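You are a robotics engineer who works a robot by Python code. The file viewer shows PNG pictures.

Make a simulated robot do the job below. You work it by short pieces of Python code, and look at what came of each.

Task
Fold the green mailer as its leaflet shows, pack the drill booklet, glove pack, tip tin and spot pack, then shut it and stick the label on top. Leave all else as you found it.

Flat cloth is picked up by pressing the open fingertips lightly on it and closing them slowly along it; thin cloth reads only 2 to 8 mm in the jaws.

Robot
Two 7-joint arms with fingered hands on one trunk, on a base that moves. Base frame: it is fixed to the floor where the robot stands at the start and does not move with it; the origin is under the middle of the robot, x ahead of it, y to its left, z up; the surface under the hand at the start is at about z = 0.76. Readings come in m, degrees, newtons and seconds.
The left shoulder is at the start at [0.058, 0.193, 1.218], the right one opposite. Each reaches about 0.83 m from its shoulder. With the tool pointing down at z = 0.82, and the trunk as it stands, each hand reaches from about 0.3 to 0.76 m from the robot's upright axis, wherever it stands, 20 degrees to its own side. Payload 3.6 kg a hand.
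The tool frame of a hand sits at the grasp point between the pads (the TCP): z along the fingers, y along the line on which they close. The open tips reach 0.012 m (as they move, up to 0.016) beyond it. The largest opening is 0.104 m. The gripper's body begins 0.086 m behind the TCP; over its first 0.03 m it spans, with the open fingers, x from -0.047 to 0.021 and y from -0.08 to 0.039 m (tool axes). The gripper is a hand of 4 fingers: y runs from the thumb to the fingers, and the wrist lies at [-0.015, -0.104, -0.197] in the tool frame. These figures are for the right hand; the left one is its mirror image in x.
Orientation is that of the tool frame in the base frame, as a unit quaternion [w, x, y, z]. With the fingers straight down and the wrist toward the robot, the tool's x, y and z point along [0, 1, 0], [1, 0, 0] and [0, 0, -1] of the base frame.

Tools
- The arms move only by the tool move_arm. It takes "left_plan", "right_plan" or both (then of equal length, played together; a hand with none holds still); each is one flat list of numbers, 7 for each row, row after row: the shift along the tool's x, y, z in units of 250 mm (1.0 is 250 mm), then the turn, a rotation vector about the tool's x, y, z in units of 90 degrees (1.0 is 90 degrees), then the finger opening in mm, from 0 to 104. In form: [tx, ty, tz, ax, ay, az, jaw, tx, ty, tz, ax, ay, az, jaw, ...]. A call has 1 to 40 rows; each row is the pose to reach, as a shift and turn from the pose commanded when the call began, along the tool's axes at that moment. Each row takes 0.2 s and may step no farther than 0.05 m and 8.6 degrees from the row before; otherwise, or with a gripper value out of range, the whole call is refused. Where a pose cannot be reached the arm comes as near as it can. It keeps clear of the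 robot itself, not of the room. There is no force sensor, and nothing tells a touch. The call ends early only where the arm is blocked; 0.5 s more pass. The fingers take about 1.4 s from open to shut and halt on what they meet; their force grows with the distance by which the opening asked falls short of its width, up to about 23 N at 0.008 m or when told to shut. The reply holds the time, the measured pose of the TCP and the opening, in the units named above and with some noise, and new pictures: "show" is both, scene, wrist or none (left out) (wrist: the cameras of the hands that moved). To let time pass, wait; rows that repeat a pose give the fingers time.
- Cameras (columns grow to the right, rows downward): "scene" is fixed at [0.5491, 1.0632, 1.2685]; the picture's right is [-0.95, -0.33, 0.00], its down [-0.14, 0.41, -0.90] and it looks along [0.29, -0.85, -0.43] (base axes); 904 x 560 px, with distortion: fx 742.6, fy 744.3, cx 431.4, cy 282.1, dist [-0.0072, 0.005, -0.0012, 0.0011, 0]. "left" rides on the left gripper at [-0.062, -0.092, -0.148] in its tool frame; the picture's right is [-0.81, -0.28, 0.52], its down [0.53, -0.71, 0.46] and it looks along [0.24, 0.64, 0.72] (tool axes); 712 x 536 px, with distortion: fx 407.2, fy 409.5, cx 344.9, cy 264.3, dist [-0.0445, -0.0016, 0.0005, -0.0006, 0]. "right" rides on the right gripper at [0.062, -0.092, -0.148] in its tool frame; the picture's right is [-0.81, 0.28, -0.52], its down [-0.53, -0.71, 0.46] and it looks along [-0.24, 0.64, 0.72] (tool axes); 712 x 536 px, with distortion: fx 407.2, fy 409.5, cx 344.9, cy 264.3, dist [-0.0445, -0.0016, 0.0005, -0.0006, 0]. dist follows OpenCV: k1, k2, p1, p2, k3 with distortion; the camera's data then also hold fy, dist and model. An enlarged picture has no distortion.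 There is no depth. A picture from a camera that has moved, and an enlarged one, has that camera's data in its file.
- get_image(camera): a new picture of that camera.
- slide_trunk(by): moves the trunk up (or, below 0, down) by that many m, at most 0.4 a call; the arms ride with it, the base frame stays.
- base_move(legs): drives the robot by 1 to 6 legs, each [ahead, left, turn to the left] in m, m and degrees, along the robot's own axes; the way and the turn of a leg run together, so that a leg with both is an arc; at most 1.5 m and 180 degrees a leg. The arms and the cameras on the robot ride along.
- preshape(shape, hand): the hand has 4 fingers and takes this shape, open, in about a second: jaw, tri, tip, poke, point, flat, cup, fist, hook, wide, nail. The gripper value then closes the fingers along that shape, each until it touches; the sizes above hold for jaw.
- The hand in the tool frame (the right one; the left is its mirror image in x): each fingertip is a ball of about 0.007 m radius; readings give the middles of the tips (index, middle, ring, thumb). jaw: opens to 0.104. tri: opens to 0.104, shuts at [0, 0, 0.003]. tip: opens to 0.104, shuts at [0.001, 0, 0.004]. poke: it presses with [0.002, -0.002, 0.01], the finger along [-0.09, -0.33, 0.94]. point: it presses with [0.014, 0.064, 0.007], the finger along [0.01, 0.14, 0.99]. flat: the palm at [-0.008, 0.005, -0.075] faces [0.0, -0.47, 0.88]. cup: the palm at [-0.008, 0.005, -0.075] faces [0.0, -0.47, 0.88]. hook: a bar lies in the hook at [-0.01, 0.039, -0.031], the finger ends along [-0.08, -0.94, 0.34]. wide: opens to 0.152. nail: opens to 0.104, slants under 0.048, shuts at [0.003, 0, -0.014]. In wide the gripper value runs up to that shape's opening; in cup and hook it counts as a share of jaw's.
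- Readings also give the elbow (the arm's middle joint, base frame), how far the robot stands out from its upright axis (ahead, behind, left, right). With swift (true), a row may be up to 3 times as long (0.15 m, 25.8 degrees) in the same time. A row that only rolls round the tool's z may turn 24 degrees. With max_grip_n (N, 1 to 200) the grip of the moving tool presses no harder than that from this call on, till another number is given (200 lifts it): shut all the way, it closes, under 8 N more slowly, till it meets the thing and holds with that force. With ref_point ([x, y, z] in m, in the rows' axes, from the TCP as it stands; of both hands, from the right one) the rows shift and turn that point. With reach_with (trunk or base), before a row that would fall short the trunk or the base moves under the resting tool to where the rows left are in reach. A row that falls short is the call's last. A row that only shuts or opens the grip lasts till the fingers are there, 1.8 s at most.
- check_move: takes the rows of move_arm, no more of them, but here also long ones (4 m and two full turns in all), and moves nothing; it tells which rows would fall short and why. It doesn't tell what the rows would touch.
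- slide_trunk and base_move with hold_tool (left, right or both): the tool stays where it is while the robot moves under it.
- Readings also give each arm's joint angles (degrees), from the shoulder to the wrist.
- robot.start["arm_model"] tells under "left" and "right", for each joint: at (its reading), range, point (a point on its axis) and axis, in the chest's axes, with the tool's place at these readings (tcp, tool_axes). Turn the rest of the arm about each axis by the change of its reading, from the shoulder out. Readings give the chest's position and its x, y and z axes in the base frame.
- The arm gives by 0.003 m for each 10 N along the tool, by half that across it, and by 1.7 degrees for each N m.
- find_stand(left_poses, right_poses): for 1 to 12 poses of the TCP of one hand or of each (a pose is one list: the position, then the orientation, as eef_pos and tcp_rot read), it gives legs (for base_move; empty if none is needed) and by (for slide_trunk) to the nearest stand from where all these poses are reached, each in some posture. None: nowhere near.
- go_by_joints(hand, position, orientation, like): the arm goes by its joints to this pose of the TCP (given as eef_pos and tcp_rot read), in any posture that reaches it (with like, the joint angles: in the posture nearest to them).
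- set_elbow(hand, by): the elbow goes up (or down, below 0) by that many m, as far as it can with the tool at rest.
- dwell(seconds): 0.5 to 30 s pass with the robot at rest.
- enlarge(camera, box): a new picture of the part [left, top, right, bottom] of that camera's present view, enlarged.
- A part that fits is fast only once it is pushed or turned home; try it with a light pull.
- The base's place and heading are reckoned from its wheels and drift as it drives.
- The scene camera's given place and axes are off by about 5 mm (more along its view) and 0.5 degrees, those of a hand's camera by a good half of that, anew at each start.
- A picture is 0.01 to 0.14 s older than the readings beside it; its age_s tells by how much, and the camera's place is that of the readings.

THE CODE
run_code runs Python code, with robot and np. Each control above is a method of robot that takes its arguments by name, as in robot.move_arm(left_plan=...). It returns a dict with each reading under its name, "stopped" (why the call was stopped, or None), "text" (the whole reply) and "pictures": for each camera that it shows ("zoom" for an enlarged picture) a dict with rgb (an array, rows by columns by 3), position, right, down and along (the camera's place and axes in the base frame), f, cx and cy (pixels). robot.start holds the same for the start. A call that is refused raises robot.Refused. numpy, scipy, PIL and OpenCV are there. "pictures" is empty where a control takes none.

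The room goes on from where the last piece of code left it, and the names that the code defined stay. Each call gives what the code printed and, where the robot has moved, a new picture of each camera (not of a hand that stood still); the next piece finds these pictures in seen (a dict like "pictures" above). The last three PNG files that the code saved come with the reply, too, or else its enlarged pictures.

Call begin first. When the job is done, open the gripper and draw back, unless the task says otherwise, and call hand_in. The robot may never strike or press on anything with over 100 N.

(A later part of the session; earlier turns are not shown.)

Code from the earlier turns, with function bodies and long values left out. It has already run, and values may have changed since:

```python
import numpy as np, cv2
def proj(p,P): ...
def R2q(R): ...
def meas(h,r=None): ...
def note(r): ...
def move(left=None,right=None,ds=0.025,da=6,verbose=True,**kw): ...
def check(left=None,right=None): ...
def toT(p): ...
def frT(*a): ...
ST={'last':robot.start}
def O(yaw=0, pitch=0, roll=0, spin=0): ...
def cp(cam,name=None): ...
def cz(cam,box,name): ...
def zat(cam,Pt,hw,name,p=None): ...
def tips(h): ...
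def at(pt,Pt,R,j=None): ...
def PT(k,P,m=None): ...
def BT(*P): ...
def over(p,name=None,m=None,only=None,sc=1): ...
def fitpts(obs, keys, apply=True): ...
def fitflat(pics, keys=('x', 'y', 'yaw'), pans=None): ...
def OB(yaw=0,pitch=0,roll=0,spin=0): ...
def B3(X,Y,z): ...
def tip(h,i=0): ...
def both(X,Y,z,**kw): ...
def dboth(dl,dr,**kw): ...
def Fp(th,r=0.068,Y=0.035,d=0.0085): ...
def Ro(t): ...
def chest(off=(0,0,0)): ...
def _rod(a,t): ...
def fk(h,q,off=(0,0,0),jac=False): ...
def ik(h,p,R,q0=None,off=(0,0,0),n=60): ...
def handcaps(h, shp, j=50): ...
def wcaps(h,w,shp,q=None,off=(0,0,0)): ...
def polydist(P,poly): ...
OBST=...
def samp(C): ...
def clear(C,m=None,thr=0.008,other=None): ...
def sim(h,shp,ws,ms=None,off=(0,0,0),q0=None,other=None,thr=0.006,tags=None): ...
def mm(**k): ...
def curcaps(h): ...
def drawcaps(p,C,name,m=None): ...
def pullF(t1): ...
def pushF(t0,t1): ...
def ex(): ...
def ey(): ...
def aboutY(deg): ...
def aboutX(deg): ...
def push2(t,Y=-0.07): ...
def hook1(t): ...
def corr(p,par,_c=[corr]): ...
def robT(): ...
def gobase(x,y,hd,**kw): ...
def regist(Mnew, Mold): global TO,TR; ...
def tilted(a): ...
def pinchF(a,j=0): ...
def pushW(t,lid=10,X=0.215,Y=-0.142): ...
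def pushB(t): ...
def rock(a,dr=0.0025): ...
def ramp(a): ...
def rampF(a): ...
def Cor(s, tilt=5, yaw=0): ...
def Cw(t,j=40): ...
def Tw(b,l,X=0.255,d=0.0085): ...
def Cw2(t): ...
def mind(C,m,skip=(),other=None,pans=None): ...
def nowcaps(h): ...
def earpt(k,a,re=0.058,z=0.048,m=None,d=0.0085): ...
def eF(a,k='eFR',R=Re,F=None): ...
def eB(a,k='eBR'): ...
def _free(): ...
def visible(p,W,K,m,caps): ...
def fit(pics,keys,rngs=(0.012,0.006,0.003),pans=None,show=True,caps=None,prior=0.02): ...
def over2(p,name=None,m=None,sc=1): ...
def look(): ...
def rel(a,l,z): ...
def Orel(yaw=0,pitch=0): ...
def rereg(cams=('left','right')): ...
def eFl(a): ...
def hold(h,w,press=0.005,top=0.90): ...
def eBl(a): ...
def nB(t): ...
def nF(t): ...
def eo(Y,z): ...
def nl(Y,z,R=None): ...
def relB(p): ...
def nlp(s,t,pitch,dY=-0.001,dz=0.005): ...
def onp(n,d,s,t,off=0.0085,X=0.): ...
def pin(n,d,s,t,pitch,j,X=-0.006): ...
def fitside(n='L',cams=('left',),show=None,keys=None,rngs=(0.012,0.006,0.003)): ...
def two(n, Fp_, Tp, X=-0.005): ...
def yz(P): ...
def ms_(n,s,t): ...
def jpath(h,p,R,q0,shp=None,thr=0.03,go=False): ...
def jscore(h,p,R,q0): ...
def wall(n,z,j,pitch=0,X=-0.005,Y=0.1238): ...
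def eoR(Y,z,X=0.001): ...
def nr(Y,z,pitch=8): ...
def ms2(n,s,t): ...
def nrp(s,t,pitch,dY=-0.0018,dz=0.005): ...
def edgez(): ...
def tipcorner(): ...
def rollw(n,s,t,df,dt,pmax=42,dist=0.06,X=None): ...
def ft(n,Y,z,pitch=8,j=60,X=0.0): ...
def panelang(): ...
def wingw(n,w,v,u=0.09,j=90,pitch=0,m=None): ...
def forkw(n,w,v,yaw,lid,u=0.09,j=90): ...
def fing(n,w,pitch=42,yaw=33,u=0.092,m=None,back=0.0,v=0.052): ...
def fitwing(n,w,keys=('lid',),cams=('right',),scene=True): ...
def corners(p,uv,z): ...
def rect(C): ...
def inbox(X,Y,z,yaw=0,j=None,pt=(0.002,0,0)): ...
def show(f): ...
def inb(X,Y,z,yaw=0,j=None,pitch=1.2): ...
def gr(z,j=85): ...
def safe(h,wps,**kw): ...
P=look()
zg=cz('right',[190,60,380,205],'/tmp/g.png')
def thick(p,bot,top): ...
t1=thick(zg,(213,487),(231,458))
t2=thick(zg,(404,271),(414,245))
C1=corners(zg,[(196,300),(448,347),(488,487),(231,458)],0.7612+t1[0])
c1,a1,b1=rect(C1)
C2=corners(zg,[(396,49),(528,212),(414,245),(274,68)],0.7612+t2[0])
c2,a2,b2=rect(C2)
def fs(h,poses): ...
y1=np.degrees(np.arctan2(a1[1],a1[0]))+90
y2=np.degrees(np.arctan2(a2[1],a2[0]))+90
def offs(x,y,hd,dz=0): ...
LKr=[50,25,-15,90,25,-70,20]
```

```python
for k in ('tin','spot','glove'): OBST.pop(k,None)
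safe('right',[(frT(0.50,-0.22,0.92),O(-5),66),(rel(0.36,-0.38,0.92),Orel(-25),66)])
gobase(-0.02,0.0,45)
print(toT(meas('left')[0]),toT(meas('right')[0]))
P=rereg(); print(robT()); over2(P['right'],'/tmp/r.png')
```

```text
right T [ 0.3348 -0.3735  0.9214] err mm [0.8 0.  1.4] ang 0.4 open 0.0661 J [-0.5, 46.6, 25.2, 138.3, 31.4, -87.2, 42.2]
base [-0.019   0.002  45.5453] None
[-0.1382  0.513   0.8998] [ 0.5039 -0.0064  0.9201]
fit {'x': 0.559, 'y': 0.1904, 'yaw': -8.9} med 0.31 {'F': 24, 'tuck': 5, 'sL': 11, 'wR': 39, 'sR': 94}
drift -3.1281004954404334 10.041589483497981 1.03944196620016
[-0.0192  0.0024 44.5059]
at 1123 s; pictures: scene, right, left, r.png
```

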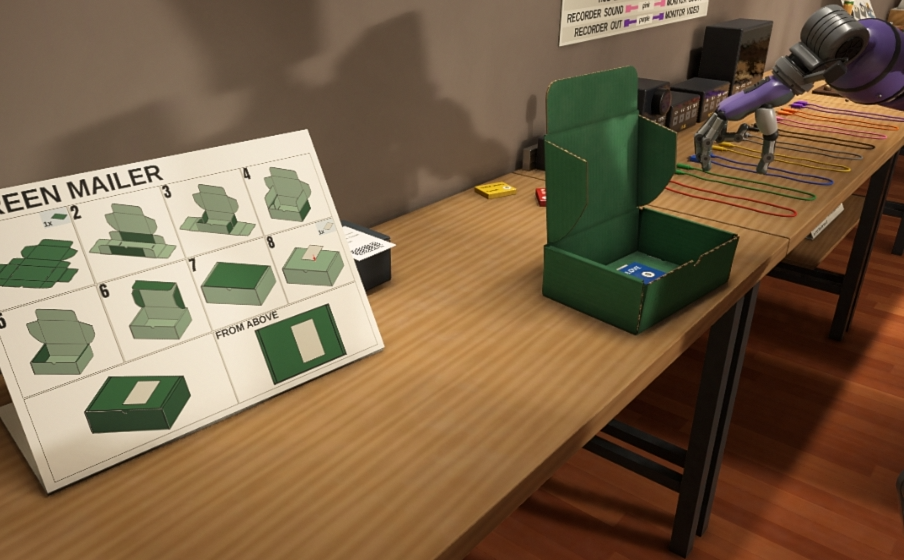

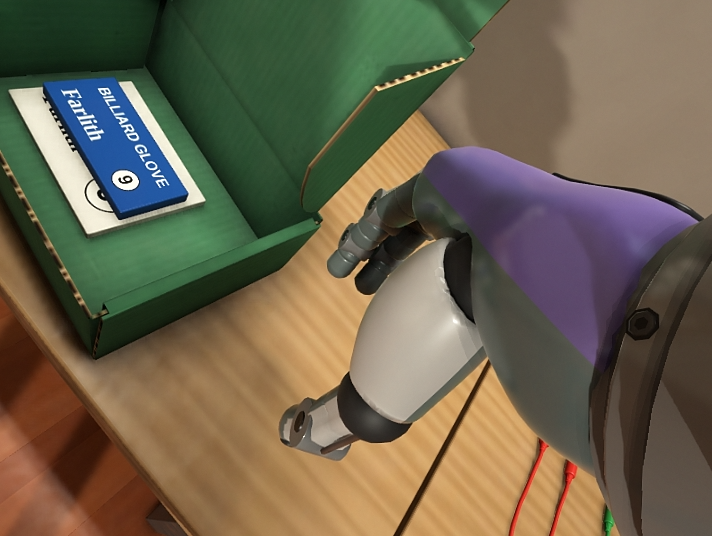

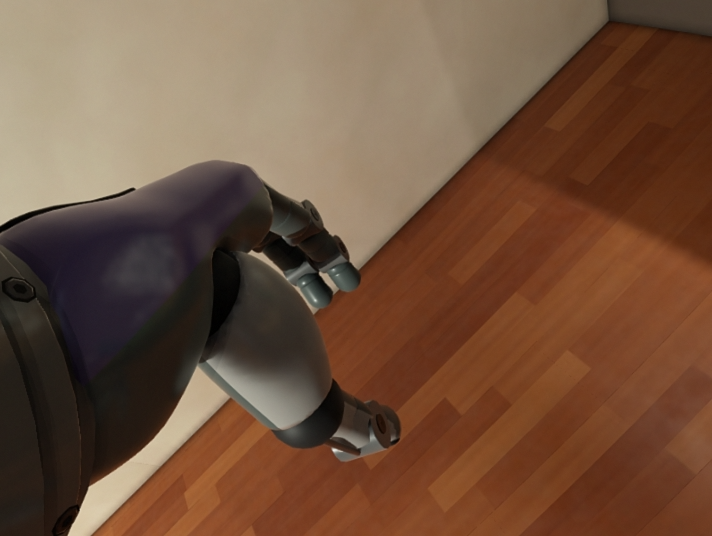

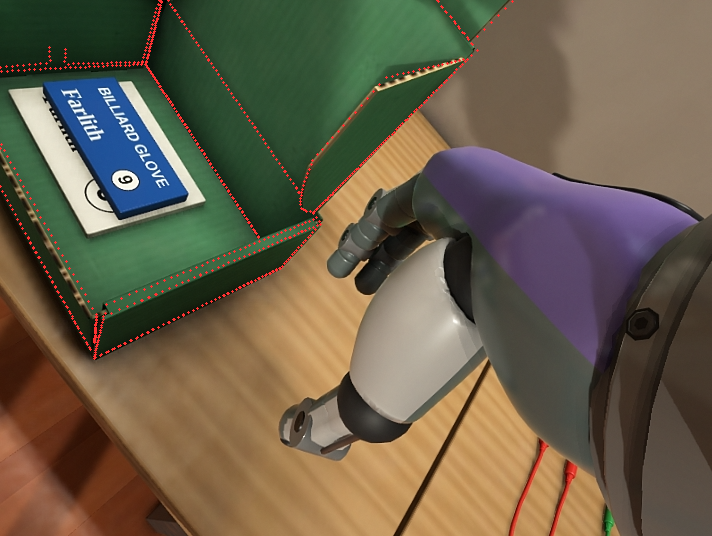

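```python
safe('right',[(frT(0.58,-0.14,0.90),O(20),66)])
gobase(0.165,0.0,robT()[2])
safe('right',[(frT(c1[0]-0.025,c1[1]-0.05,0.85),O(y1),66)])
zg=zat('right',(c1[0],c1[1],0.772),100,'/tmp/g.png')
print(clear(nowcaps('right'),thr=0.05))
```

```text
right T [ 0.5795 -0.1421  0.9012] err mm [-0.5 -2.1  1.2] ang 0.3 open 0.0661 J [-12.1, 43.4, 47.7, 118.0, 47.6, -71.1, 15.9]
base [ 0.1674 -0.0012 44.7059] None
right T [ 0.8461 -0.1463  0.8508] err mm [-0.3 -0.9  0.8] ang 0.3 open 0.0661 J [-0.6, 54.7, 33.5, 87.8, 67.5, -56.5, -15.5]
{'mic:palm': 36, 'mic:flange': 43}
at 1128 s; pictures: scene, right, left, g.png
```

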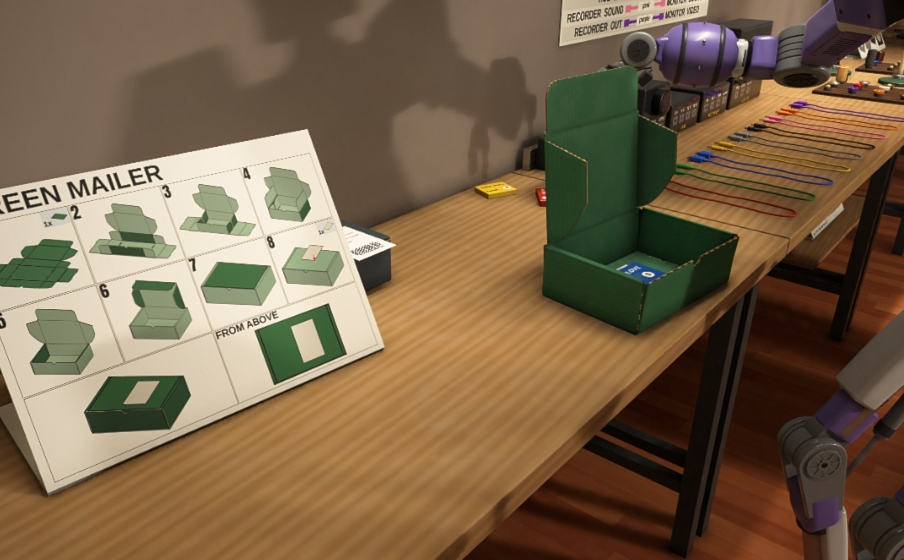

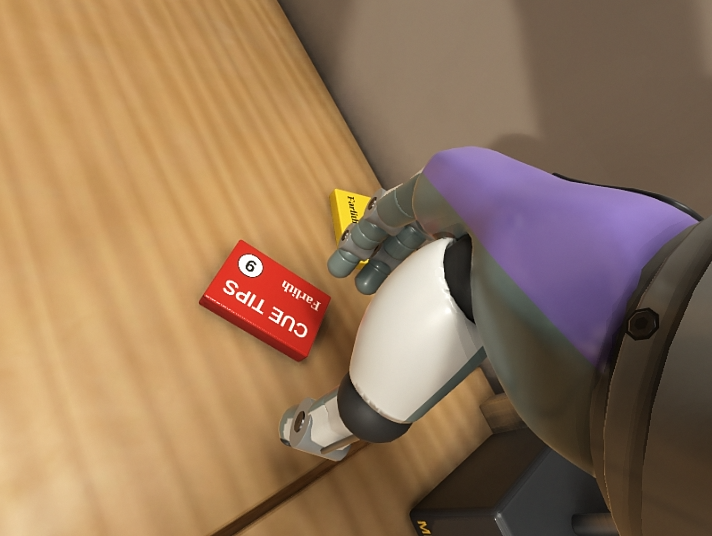

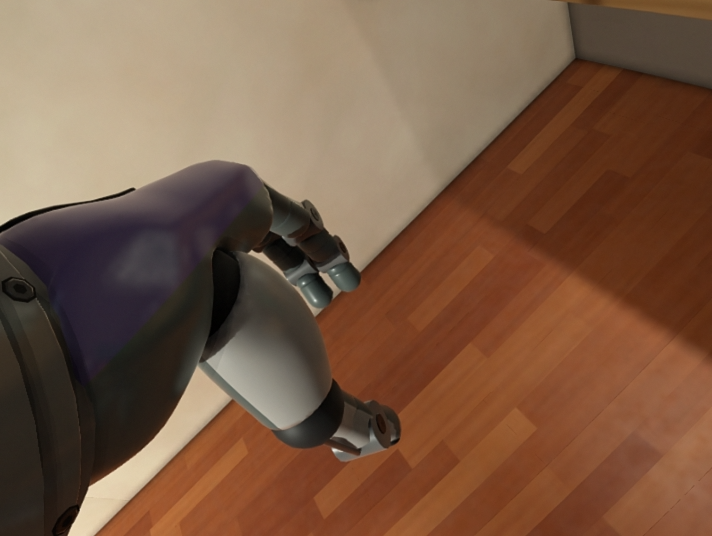

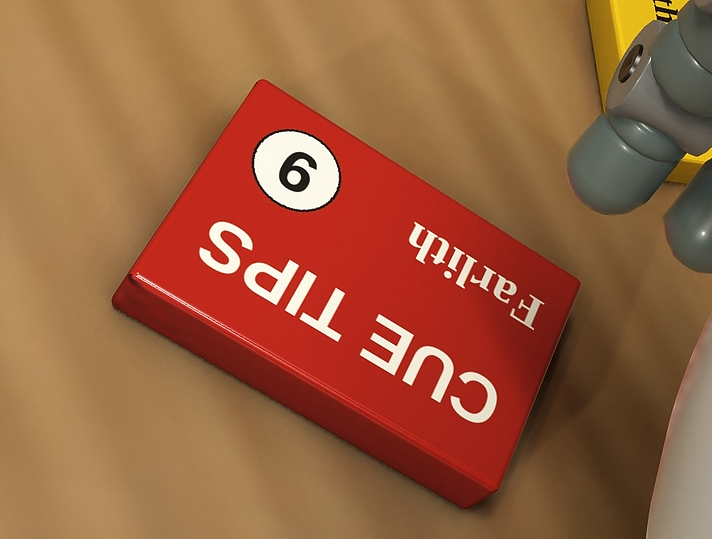

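```python
C=corners(zg,[(260,77),(582,282),(499,491),(130,274)],0.7737); c,a,b=rect(C)
bk=c[:2]; gy=np.degrees(np.arctan2(a[1],a[0]))+90; Rb=O(gy,1.0); u=-b/np.linalg.norm(b)
safe('right',[gr(0.82,66),gr(0.783,66)],verbose=False)
move(right=[gr(0.7718,66)],ds=0.004); T=toT(tips('right')); print('along',((T-c)@u).round(4),T[:,2])
move(right=[gr(0.7718,38)],max_grip_n=10); T=toT(tips('right')); print('along',((T-c)@u).round(4),T[:,2])
move(right=[gr(0.785,38)],ds=0.004); T=toT(tips('right')); print('along',((T-c)@u).round(4),T[:,2])
za=cz('right',[200,230,440,410],'/tmp/t.png')
note(robot.dwell(seconds=8)); print(ST['last']['right_opening'],ST['last']['right_fingertips'])
zb=cz('right',[200,230,440,410],'/tmp/t2.png')
```

```text
centre [ 0.873  -0.0985  0.7737] len 0.0751 dir -53.2 wid 0.0493 dir -143.0
right T [ 0.873  -0.0971  0.7726] err mm [0.  1.4 0.8] ang 0.3 open 0.0661 J [17.7, 51.0, 13.1, 72.8, 63.2, -46.5, -18.9]
along [ 0.041   0.0411 -0.0071 -0.0406] [0.7697 0.7689 0.8277 0.7686]
right T [ 0.873  -0.0971  0.7726] err mm [0.  1.4 0.8] ang 0.2 open 0.0457 J [17.7, 51.0, 13.1, 72.8, 63.2, -46.5, -18.8]
along [ 0.0308  0.0312 -0.0079 -0.0291] [0.7698 0.7691 0.8337 0.7687]
right T [ 0.8733 -0.0976  0.7849] err mm [ 0.3  0.9 -0.1] ang 0.2 open 0.0454 J [16.5, 52.0, 14.3, 75.0, 63.0, -47.8, -17.1]
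along [ 0.0307  0.0311 -0.0048 -0.0293] [0.7822 0.7815 0.8507 0.7809]
0.045 [[0.009, 0.0316, 0.0037], [-0.0085, 0.0303, 0.004], [-0.0258, -0.0042, -0.066], [0.0006, -0.03, 0.0032]]
at 1141 s; pictures: scene, right, t.png, t2.png
```

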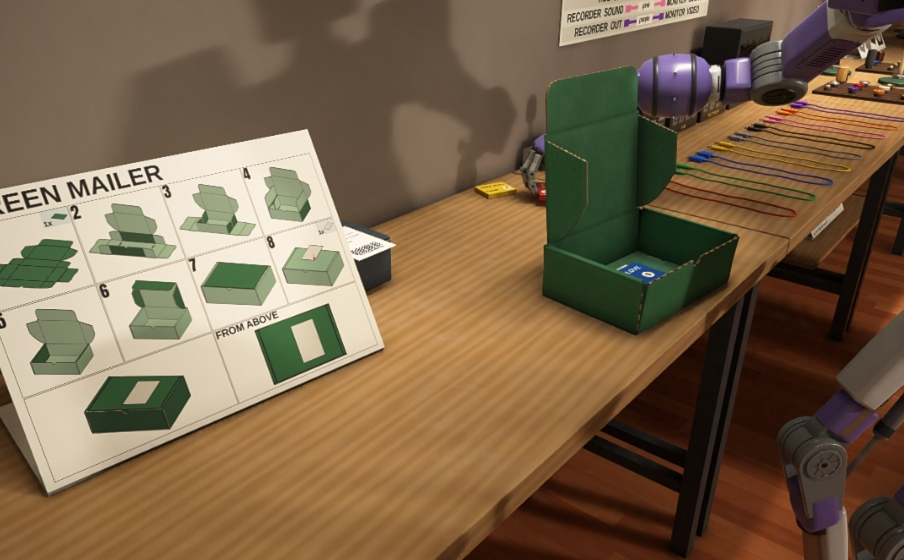

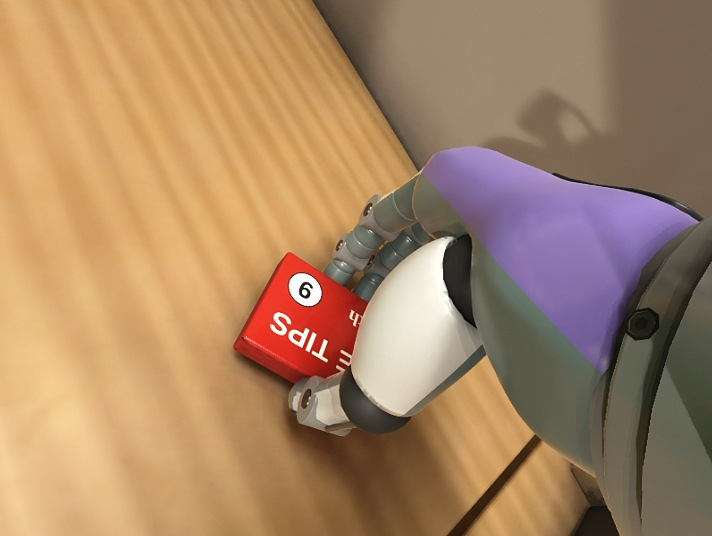

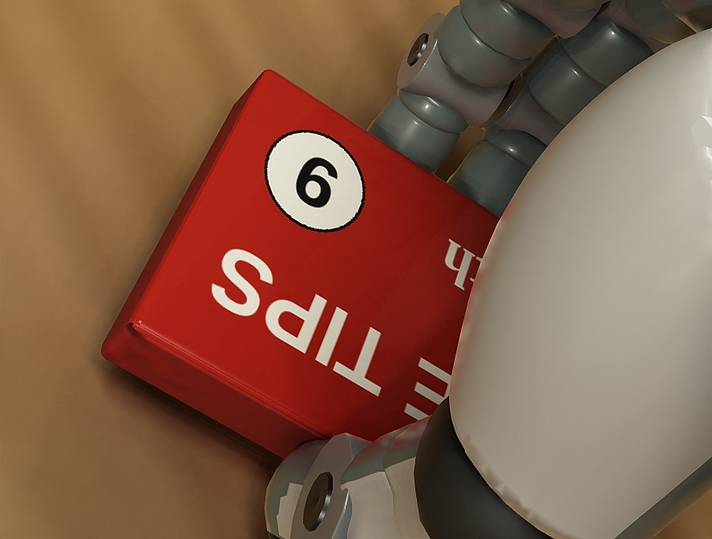

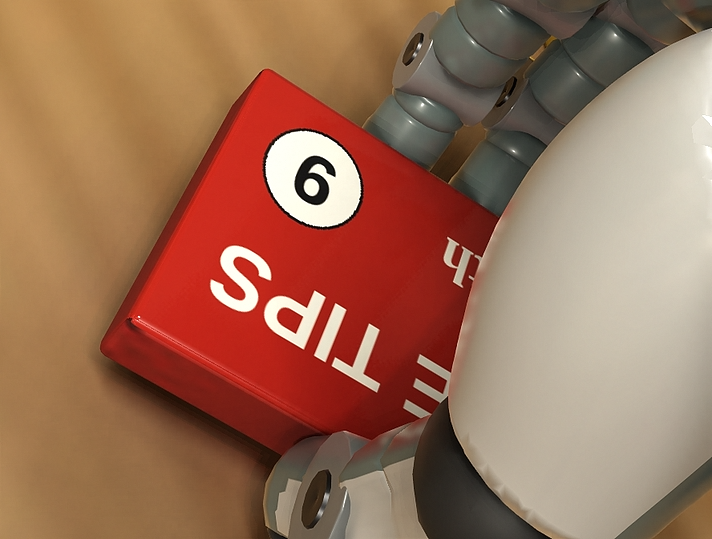

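```python
safe('right',[gr(0.86,38),(frT(0.76,-0.11,0.875),O(15,1),38)],verbose=False)
gobase(0.01,0.03,robT()[2])
P=rereg(); print(robT()); over2(P['right'],'/tmp/r.png')
ws=[(frT(0.53,-0.07,0.875),O(5,1),38),inb(-0.045,-0.115,0.875,5,38),inb(-0.04,0.0,0.875,0,38),inb(0.006,0.02,0.872,0,38),inb(0.006,0.058,0.86,0,38),inb(0.006,0.06,0.795,0,38)]
sim('right','tri',[(w[0],w[1],50) for w in ws],thr=0.02)
check(right=ws)
```

```text
base [ 0.0077  0.0316 44.8059] None
fit {'x': 0.562, 'y': 0.1804, 'yaw': -9.8} med 0.24 {'wR': 10, 'sR': 48}
drift -0.21515151147732947 -0.03421964857797111 0.18536852117381208
[ 0.0075  0.0334 44.6205]
0 ok [-13  33  35 136  23 -79  41] {}
1 ok [  18   34   -6  136   -1 -107   65] {}
2 ok [  36   -4   -1  115  -35 -101   40] {}
3 ok [ 43  -3   3 105 -33 -97  40] {}
4 ok [ 47  -4   1  96 -34 -94  45] {}
5 ok [ 44  -1  -2  88 -32 -85  53] {'base:th': 20}
every row is in reach
right fingertips at the last pose, as now bent (base frame): [[0.653, 0.065, 0.792], [0.645, 0.049, 0.792], [0.606, 0.049, 0.861], [0.595, 0.083, 0.791]]
at 1146 s; pictures: scene, right, left, r.png
```

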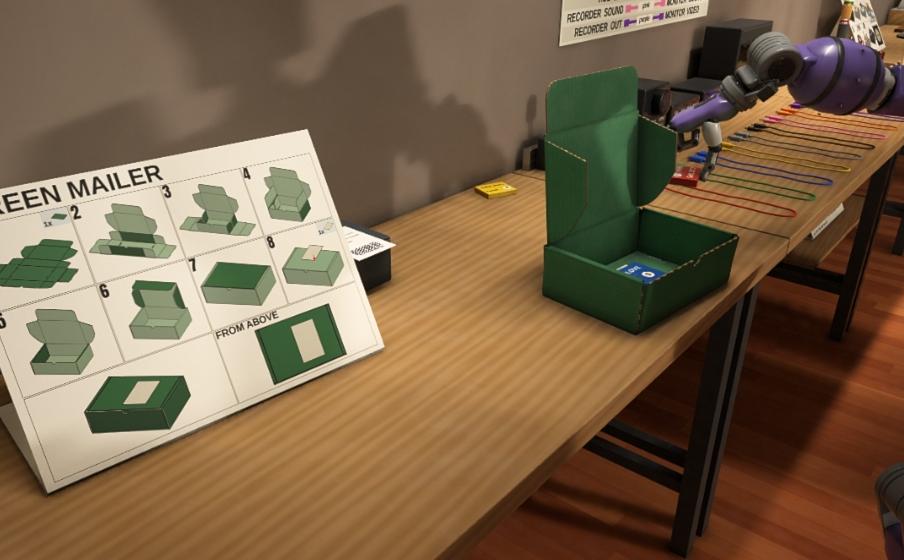

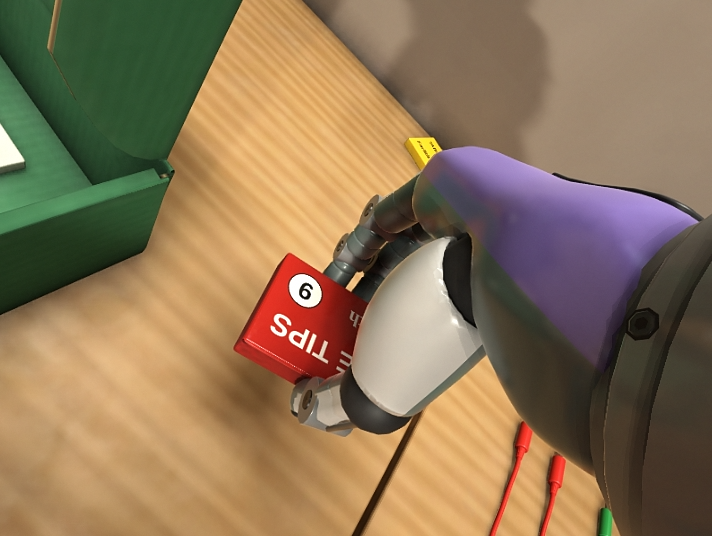

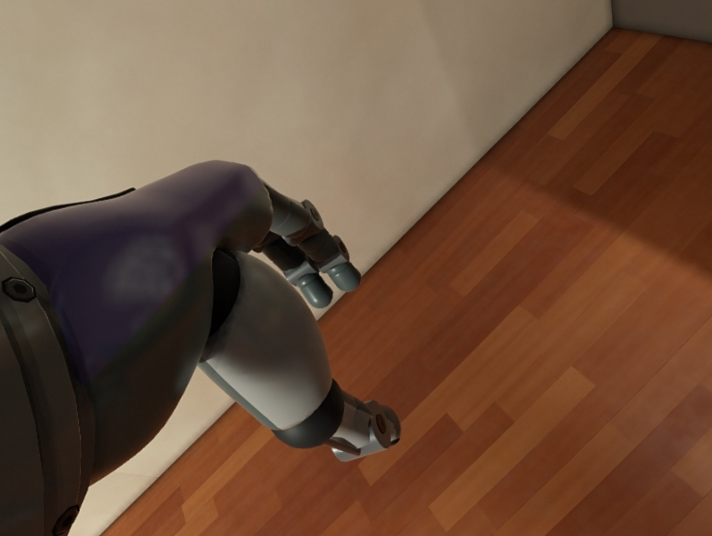

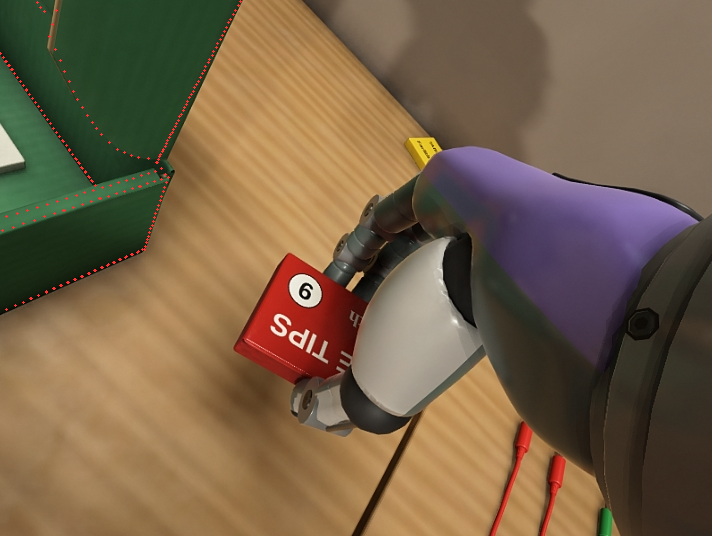

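```python
safe('right',ws[:5]+[inb(0.006,0.06,0.808,0,38)],ds=0.02,da=4)
move(right=[inb(0.006,0.06,0.7945,0,38)],ds=0.005)
move(right=[inb(0.006,0.06,0.7945,0,64)],verbose=False)
move(right=[inb(0.006,0.06,0.7945,0,64)])
move(right=[inb(0.006,0.06,0.82,0,64)],ds=0.008,verbose=False)
move(right=[inb(0.0,0.05,0.875,0,64),inb(-0.05,0.0,0.88,0,60)],ds=0.02)
```

```text
right T [0.5783 0.239  0.8084] err mm [-0.2  0.5  0.4] ang 0.2 open 0.045 J [47.0, 13.7, -18.6, 90.1, -16.2, -93.9, 66.6]
right T [0.5799 0.2389 0.7951] err mm [1.4 0.5 0.6] ang 0.2 open 0.0448 J [46.4, 13.4, -18.7, 88.2, -16.6, -91.7, 67.5]
right T [0.5784 0.2377 0.7947] err mm [-0.1 -0.7  0.2] ang 0.2 open 0.0642 J [46.3, 13.4, -18.7, 88.1, -16.6, -91.6, 67.6]
right T [0.5121 0.1893 0.8799] err mm [-0.9  0.2 -0.1] ang 0.3 open 0.0612 J [39.5, 16.3, -17.6, 117.2, -17.3, -112.8, 61.8]
at 1157 s; pictures: scene, right
```

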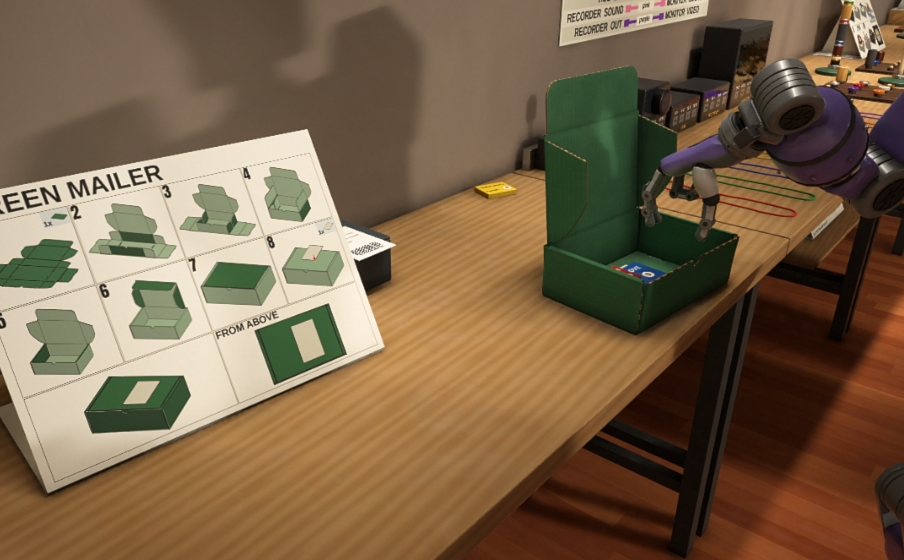

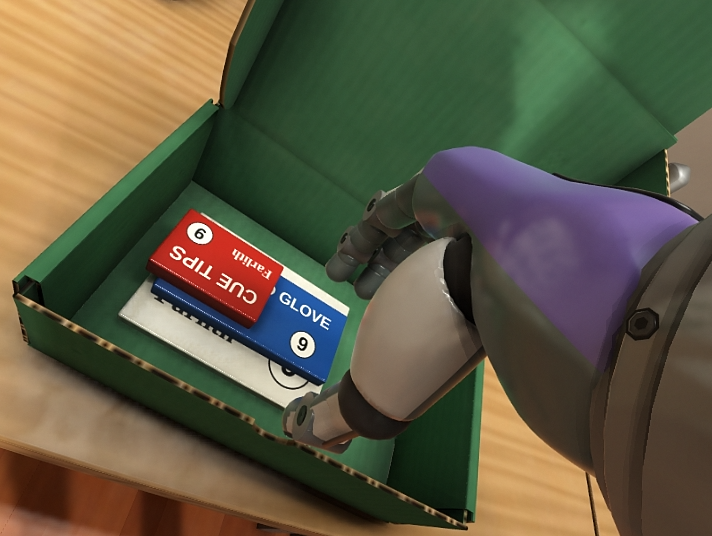

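```python
safe('right',[inb(-0.055,-0.115,0.878,5,60),(frT(0.52,-0.07,0.878),O(5,1),60),(frT(0.60,-0.10,0.878),O(5,1),60)])
gobase(0.187,0.0,robT()[2])
safe('right',[(frT(0.85,-0.10,0.86),O(-10),66),(frT(0.925,-0.09,0.84),O(y2),66)])
zg=zat('right',(c2[0],c2[1],0.772),110,'/tmp/g.png')
print(clear(nowcaps('right'),thr=0.05))
```

```text
right T [ 0.6004 -0.0984  0.8778] err mm [ 0.4  1.6 -0.2] ang 0.4 open 0.0612 J [-8.7, 40.3, 39.3, 121.6, 30.9, -74.7, 35.5]
base [ 0.192  -0.0043 44.4205] None
right T [ 0.9243 -0.0913  0.8417] err mm [-0.7 -1.3  1.7] ang 0.2 open 0.0659 J [36.1, 43.3, 8.2, 82.4, 9.3, -81.4, 56.9]
{}
at 1166 s; pictures: scene, right, left, g.png
```

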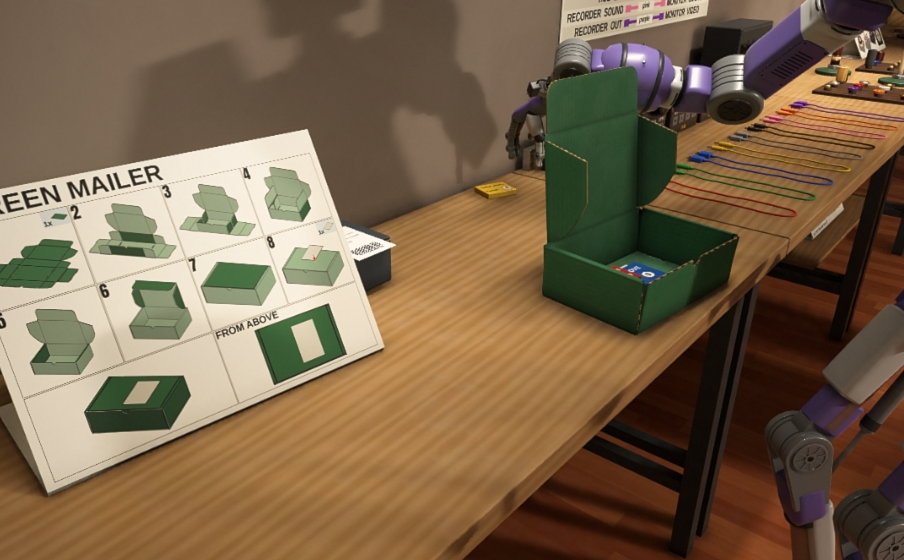

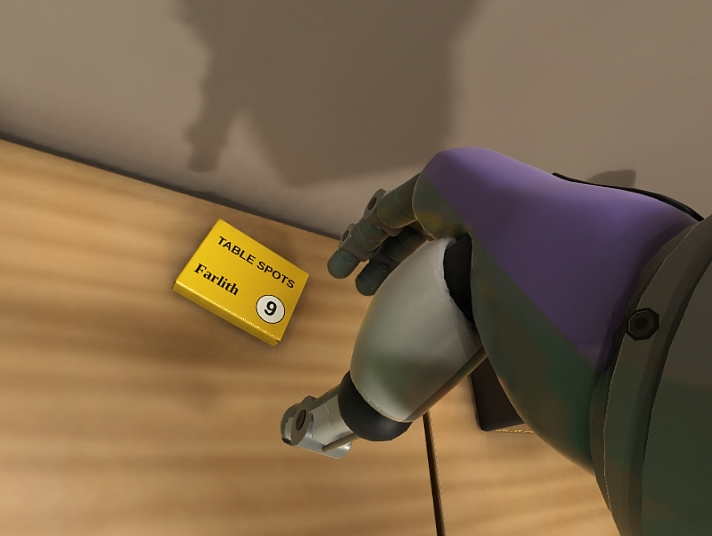

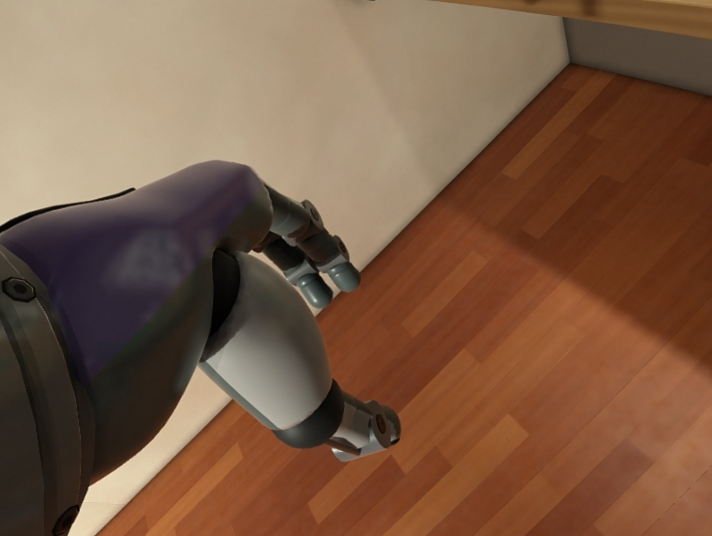

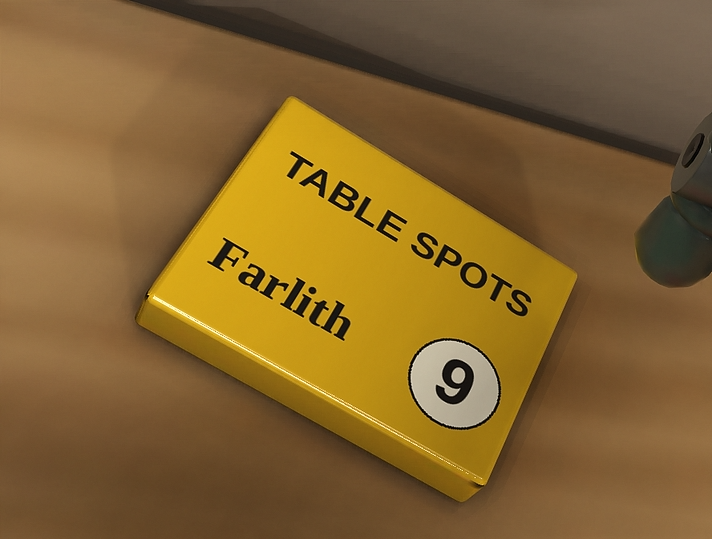

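```python
t2=thick(zg,(463,503),(483,485)); print(t2)
C=corners(zg,[(291,95),(579,275),(484,486),(148,294)],0.7712); c,a,b=rect(C); print(C)
E=corners(zg,[(132,2),(400,83),(668,163)],0.7612); print(E)
bk=c[:2]; gy=np.degrees(np.arctan2(a[1],a[0]))+90; Rb=O(gy,1.0); u=-b/np.linalg.norm(b)
OBST['wall']=((E[1,0]+0.003,-1,0),(1.2,1.3,2))
sim('right','tri',[gr(0.80,68),gr(0.772,68)],thr=0.03)
check(right=[gr(0.80,68),gr(0.769,68)])
```

```text
(np.float64(0.010000000000000005), np.float64(1.6832320001908956))
centre [ 0.9856 -0.0717  0.7712] len 0.0698 dir -114.5 wid 0.0544 dir 155.5
[[ 1.0248 -0.051   0.7712]
 [ 0.9959 -0.1148  0.7712]
 [ 0.9463 -0.092   0.7712]
 [ 0.9754 -0.0288  0.7712]]
[[ 1.0456 -0.0204  0.7612]
 [ 1.0424 -0.0774  0.7612]
 [ 1.0388 -0.1472  0.7612]]
0 ok [ 54  39  -1  54   4 -65  54] {'table:f0': 29, 'table:th': 27, 'table:f1': 29, 'wall:f0': 9, 'wall:palm': 22, 'wall:f1': 17}
1 ok [ 55  38  -2  47   2 -60  55] {'table:f0': 1, 'table:th': -1, 'table:f1': 1, 'wall:f0': 9, 'wall:palm': 22, 'wall:f1': 17}
every row is in reach
right fingertips at the last pose, as now bent (base frame): [[0.963, -0.361, 0.766], [0.952, -0.374, 0.766], [0.905, -0.355, 0.825], [0.896, -0.315, 0.766]]
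at 1166 s; pictures: scene
```

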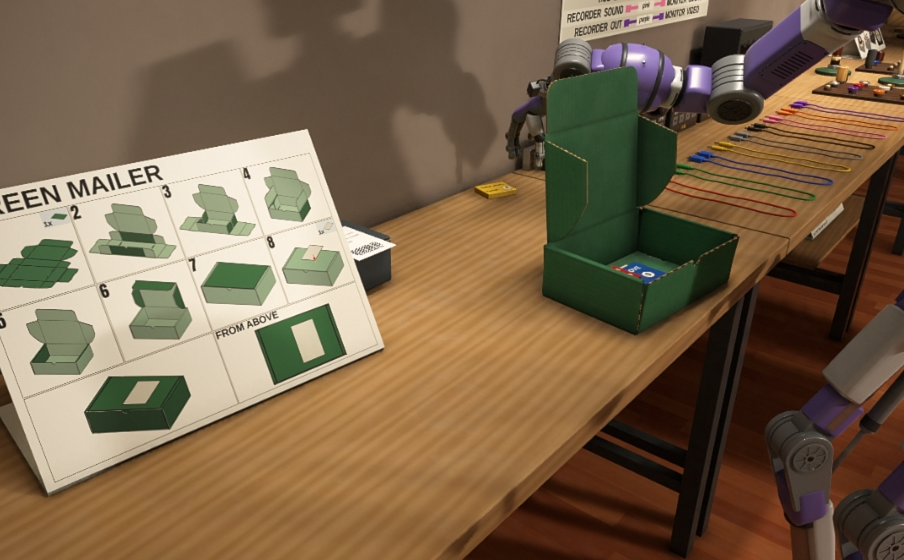

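```python
bk=c[:2]-u[:2]*0.001
move(right=[at((0,0,0),(bk[0]-0.02,bk[1],0.80),Rb,65)],verbose=False)
move(right=[gr(0.785,65)],ds=0.006); T=toT(tips('right')); print('along',((T-c)@u).round(4),T[:,2])
move(right=[gr(0.7715,65)],ds=0.004); T=toT(tips('right')); print('along',((T-c)@u).round(4),T[:,2])
```

```text
right T [ 0.9841 -0.0719  0.7869] err mm [-0.6 -0.7  1.9] ang 0.2 open 0.0659 J [54.1, 38.4, -0.7, 51.1, 2.7, -63.1, 54.8]
along [ 0.039   0.0391 -0.0092 -0.0419] [0.7835 0.7834 0.8428 0.7842]
right T [ 0.9854 -0.071   0.7732] err mm [0.7 0.2 1.7] ang 0.2 open 0.0659 J [54.7, 37.6, -1.2, 48.0, 1.9, -60.4, 55.4]
along [ 0.0399  0.0399 -0.0083 -0.0411] [0.7697 0.7697 0.8292 0.7706]
at 1169 s; pictures: scene, right
```

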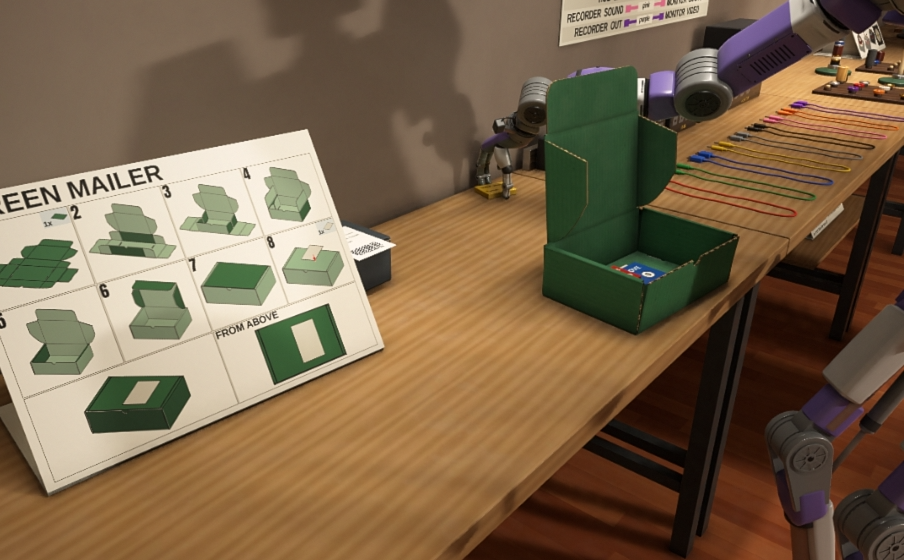

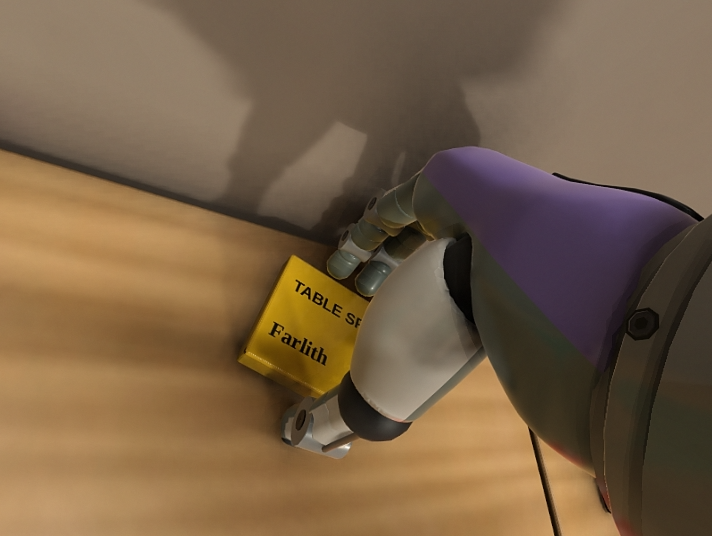

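```python
move(right=[gr(0.7695,65)],ds=0.004); T=toT(tips('right')); print('along',((T-c)@u).round(4),T[:,2])
move(right=[gr(0.7695,43)],max_grip_n=10); T=toT(tips('right')); print('along',((T-c)@u).round(4),T[:,2])
move(right=[gr(0.781,43)],ds=0.004,verbose=False)
move(right=[at((0,0,0),(bk[0]-0.05,bk[1],0.785),Rb,43)],ds=0.01)
za=cz('right',[200,230,440,410],'/tmp/t.png')
note(robot.dwell(seconds=8)); print(ST['last']['right_opening'],ST['last']['right_fingertips'])
zb=cz('right',[200,230,440,410],'/tmp/t2.png')
```

```text
right T [ 0.9856 -0.0711  0.773 ] err mm [0.9 0.2 3.5] ang 0.2 open 0.0659 J [54.9, 37.6, -1.2, 47.7, 1.9, -60.2, 55.3]
along [ 0.0401  0.0401 -0.0082 -0.0409] [0.7696 0.7695 0.8289 0.7703]
right T [ 0.9853 -0.0705  0.773 ] err mm [0.7 0.7 3.5] ang 0.3 open 0.0495 J [55.0, 37.6, -1.2, 47.7, 2.0, -60.3, 55.2]
along [ 0.0318  0.0315 -0.0076 -0.0339] [0.7694 0.7688 0.8352 0.7699]
right T [ 0.9338 -0.0712  0.7847] err mm [-0.8  0.1 -0.3] ang 0.3 open 0.0496 J [39.9, 39.3, 2.3, 71.5, 4.2, -72.0, 60.5]
0.0492 [[0.0093, 0.0328, 0.004], [-0.0086, 0.0322, 0.0046], [-0.0252, -0.0038, -0.0665], [0.0, -0.0332, 0.0026]]
at 1182 s; pictures: scene, right, t.png, t2.png
```

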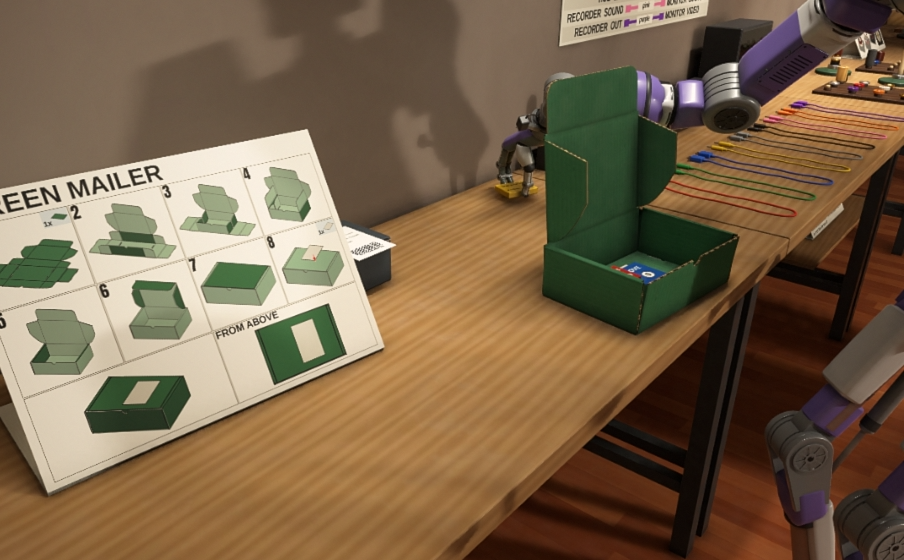

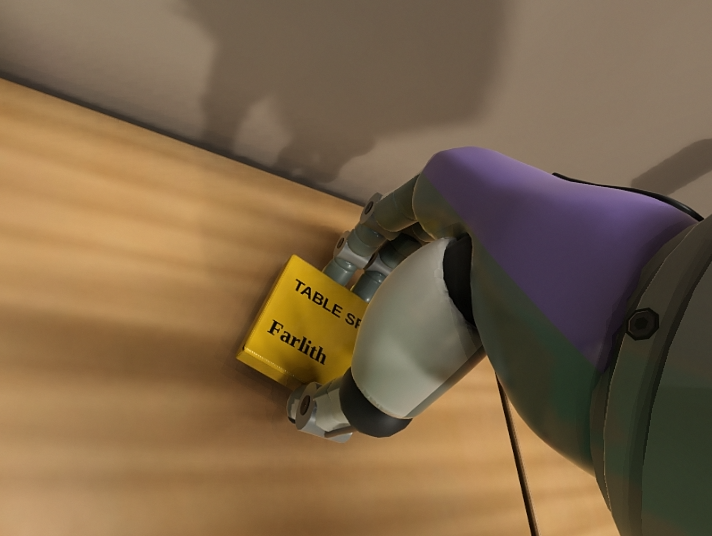

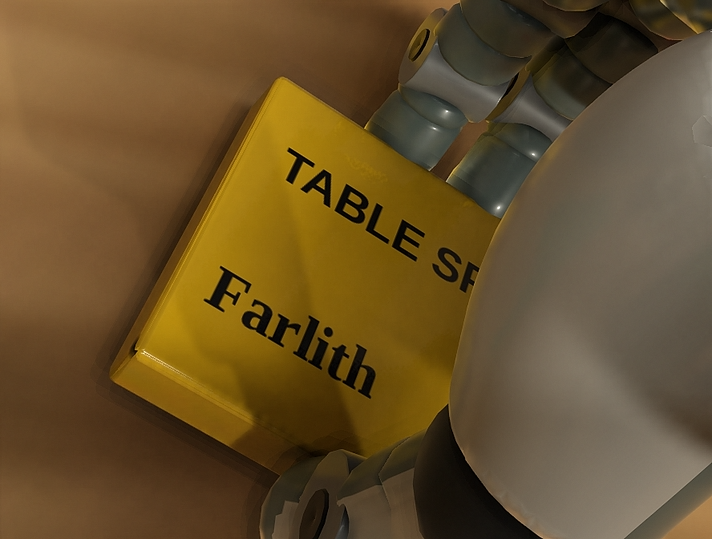

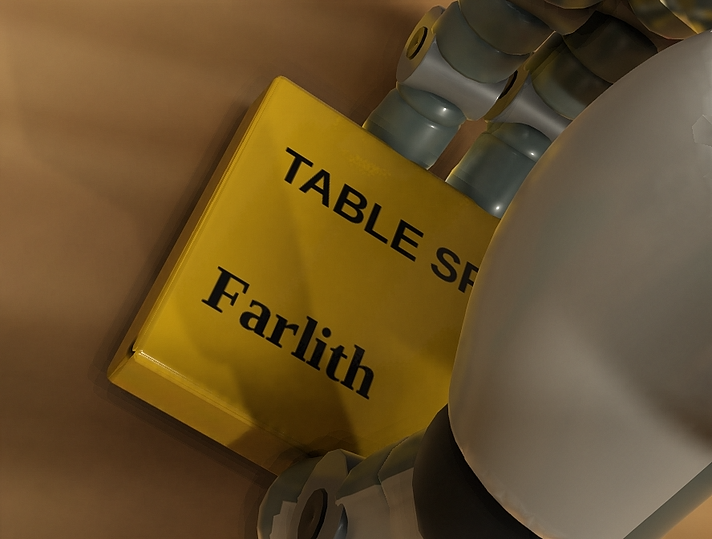

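```python
safe('right',[(frT(0.88,-0.09,0.84),O(-10,1),43),(frT(0.79,-0.11,0.875),O(10,1),43)],verbose=False)
gobase(0.01,0.03,robT()[2])
P=rereg(); print(robT())
ws=[(frT(0.53,-0.07,0.875),O(5,1),43),inb(-0.048,-0.115,0.875,5,43),inb(-0.04,-0.02,0.875,0,43),inb(0.006,-0.017,0.865,0,43),inb(0.006,-0.017,0.815,0,43)]
safe('right',ws,ds=0.02,da=4)
```

```text
base [ 0.0023  0.0296 44.8205] None
fit {'x': 0.5599, 'y': 0.1781, 'yaw': -10.0} med 0.27 {'wR': 9, 'sR': 42}
drift -2.298067623080491 -2.249716761599685 -0.054671543259688704
[ 0.0047  0.0313 44.8752]
right T [0.5635 0.1622 0.8172] err mm [-1.7 -0.4  2.2] ang 0.4 open 0.0497 J [36.2, 23.8, -15.4, 106.3, -9.6, -97.4, 67.0]
at 1192 s; pictures: scene, right, left
```

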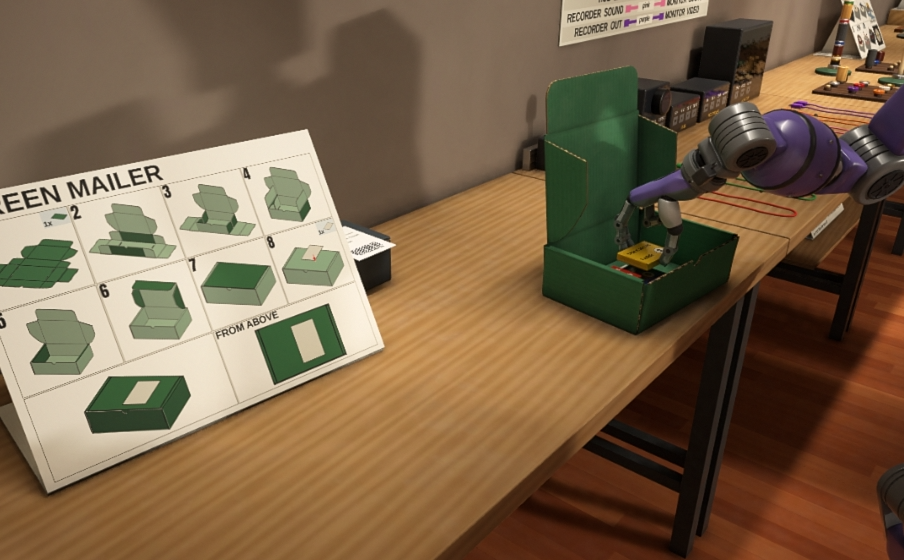

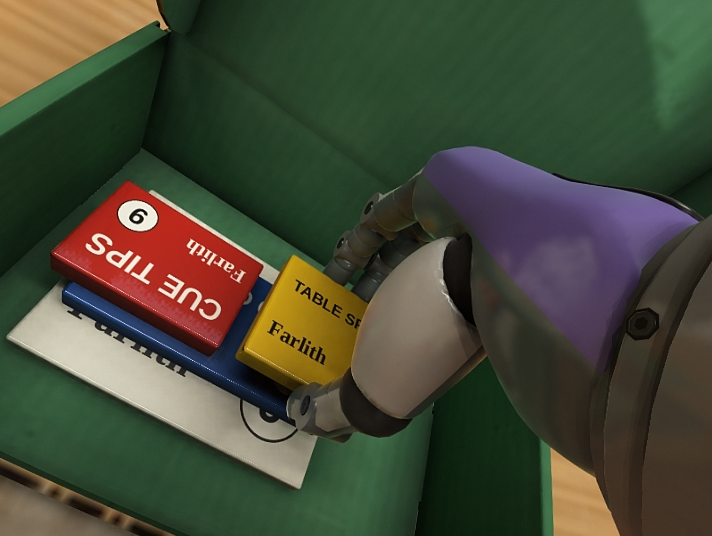

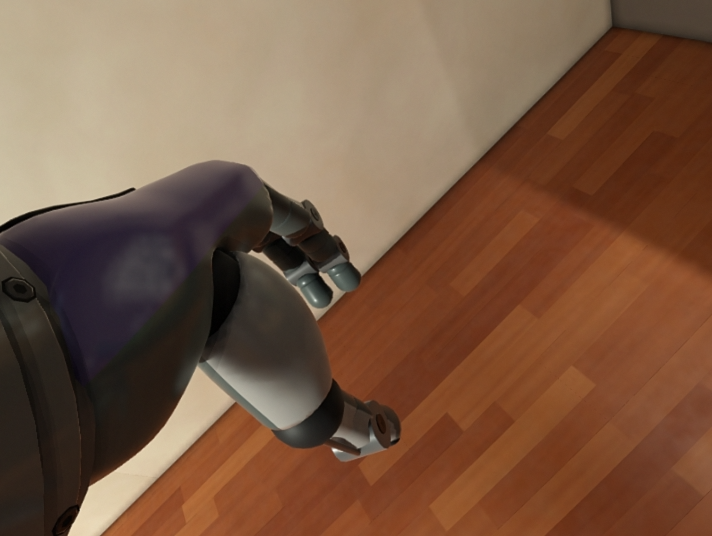

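```python
p=cp('right')
print('tin',relB(corners(p,[(127,179),(263,261),(215,348),(52,252)],0.7945)))
print('spot',relB(corners(p,[(294,254),(243,348)],0.8172-0.0018)))
move(right=[inb(0.007,-0.016,0.7935,0,43)],ds=0.005)
move(right=[inb(0.007,-0.016,0.7935,0,68)],verbose=False)
move(right=[inb(0.007,-0.016,0.7935,0,68)])
move(right=[inb(0.007,-0.016,0.82,0,68)],ds=0.008,verbose=False)
move(right=[inb(0.0,-0.016,0.875,0,68),inb(-0.055,-0.06,0.88,0,60)],ds=0.02)
```

```text
tin [[ 0.033   0.1004  0.0322]
 [ 0.0349  0.0257  0.0322]
 [-0.0181  0.0253  0.0322]
 [-0.0167  0.0997  0.0322]]
spot [[ 0.0325  0.0165  0.0531]
 [-0.0218  0.0177  0.0531]]
right T [0.5649 0.1635 0.7961] err mm [-1.4  0.   2.6] ang 0.4 open 0.0497 J [35.3, 23.0, -15.9, 103.0, -10.6, -93.7, 68.3]
right T [0.5637 0.1622 0.7941] err mm [-2.6 -1.2  0.6] ang 0.3 open 0.0672 J [35.2, 23.0, -15.9, 103.0, -10.6, -93.6, 68.3]
right T [0.4956 0.131  0.8814] err mm [-2.   0.2  1.4] ang 0.5 open 0.0602 J [31.1, 25.6, -14.9, 128.7, -10.4, -114.7, 65.7]
at 1198 s; pictures: scene, right
```

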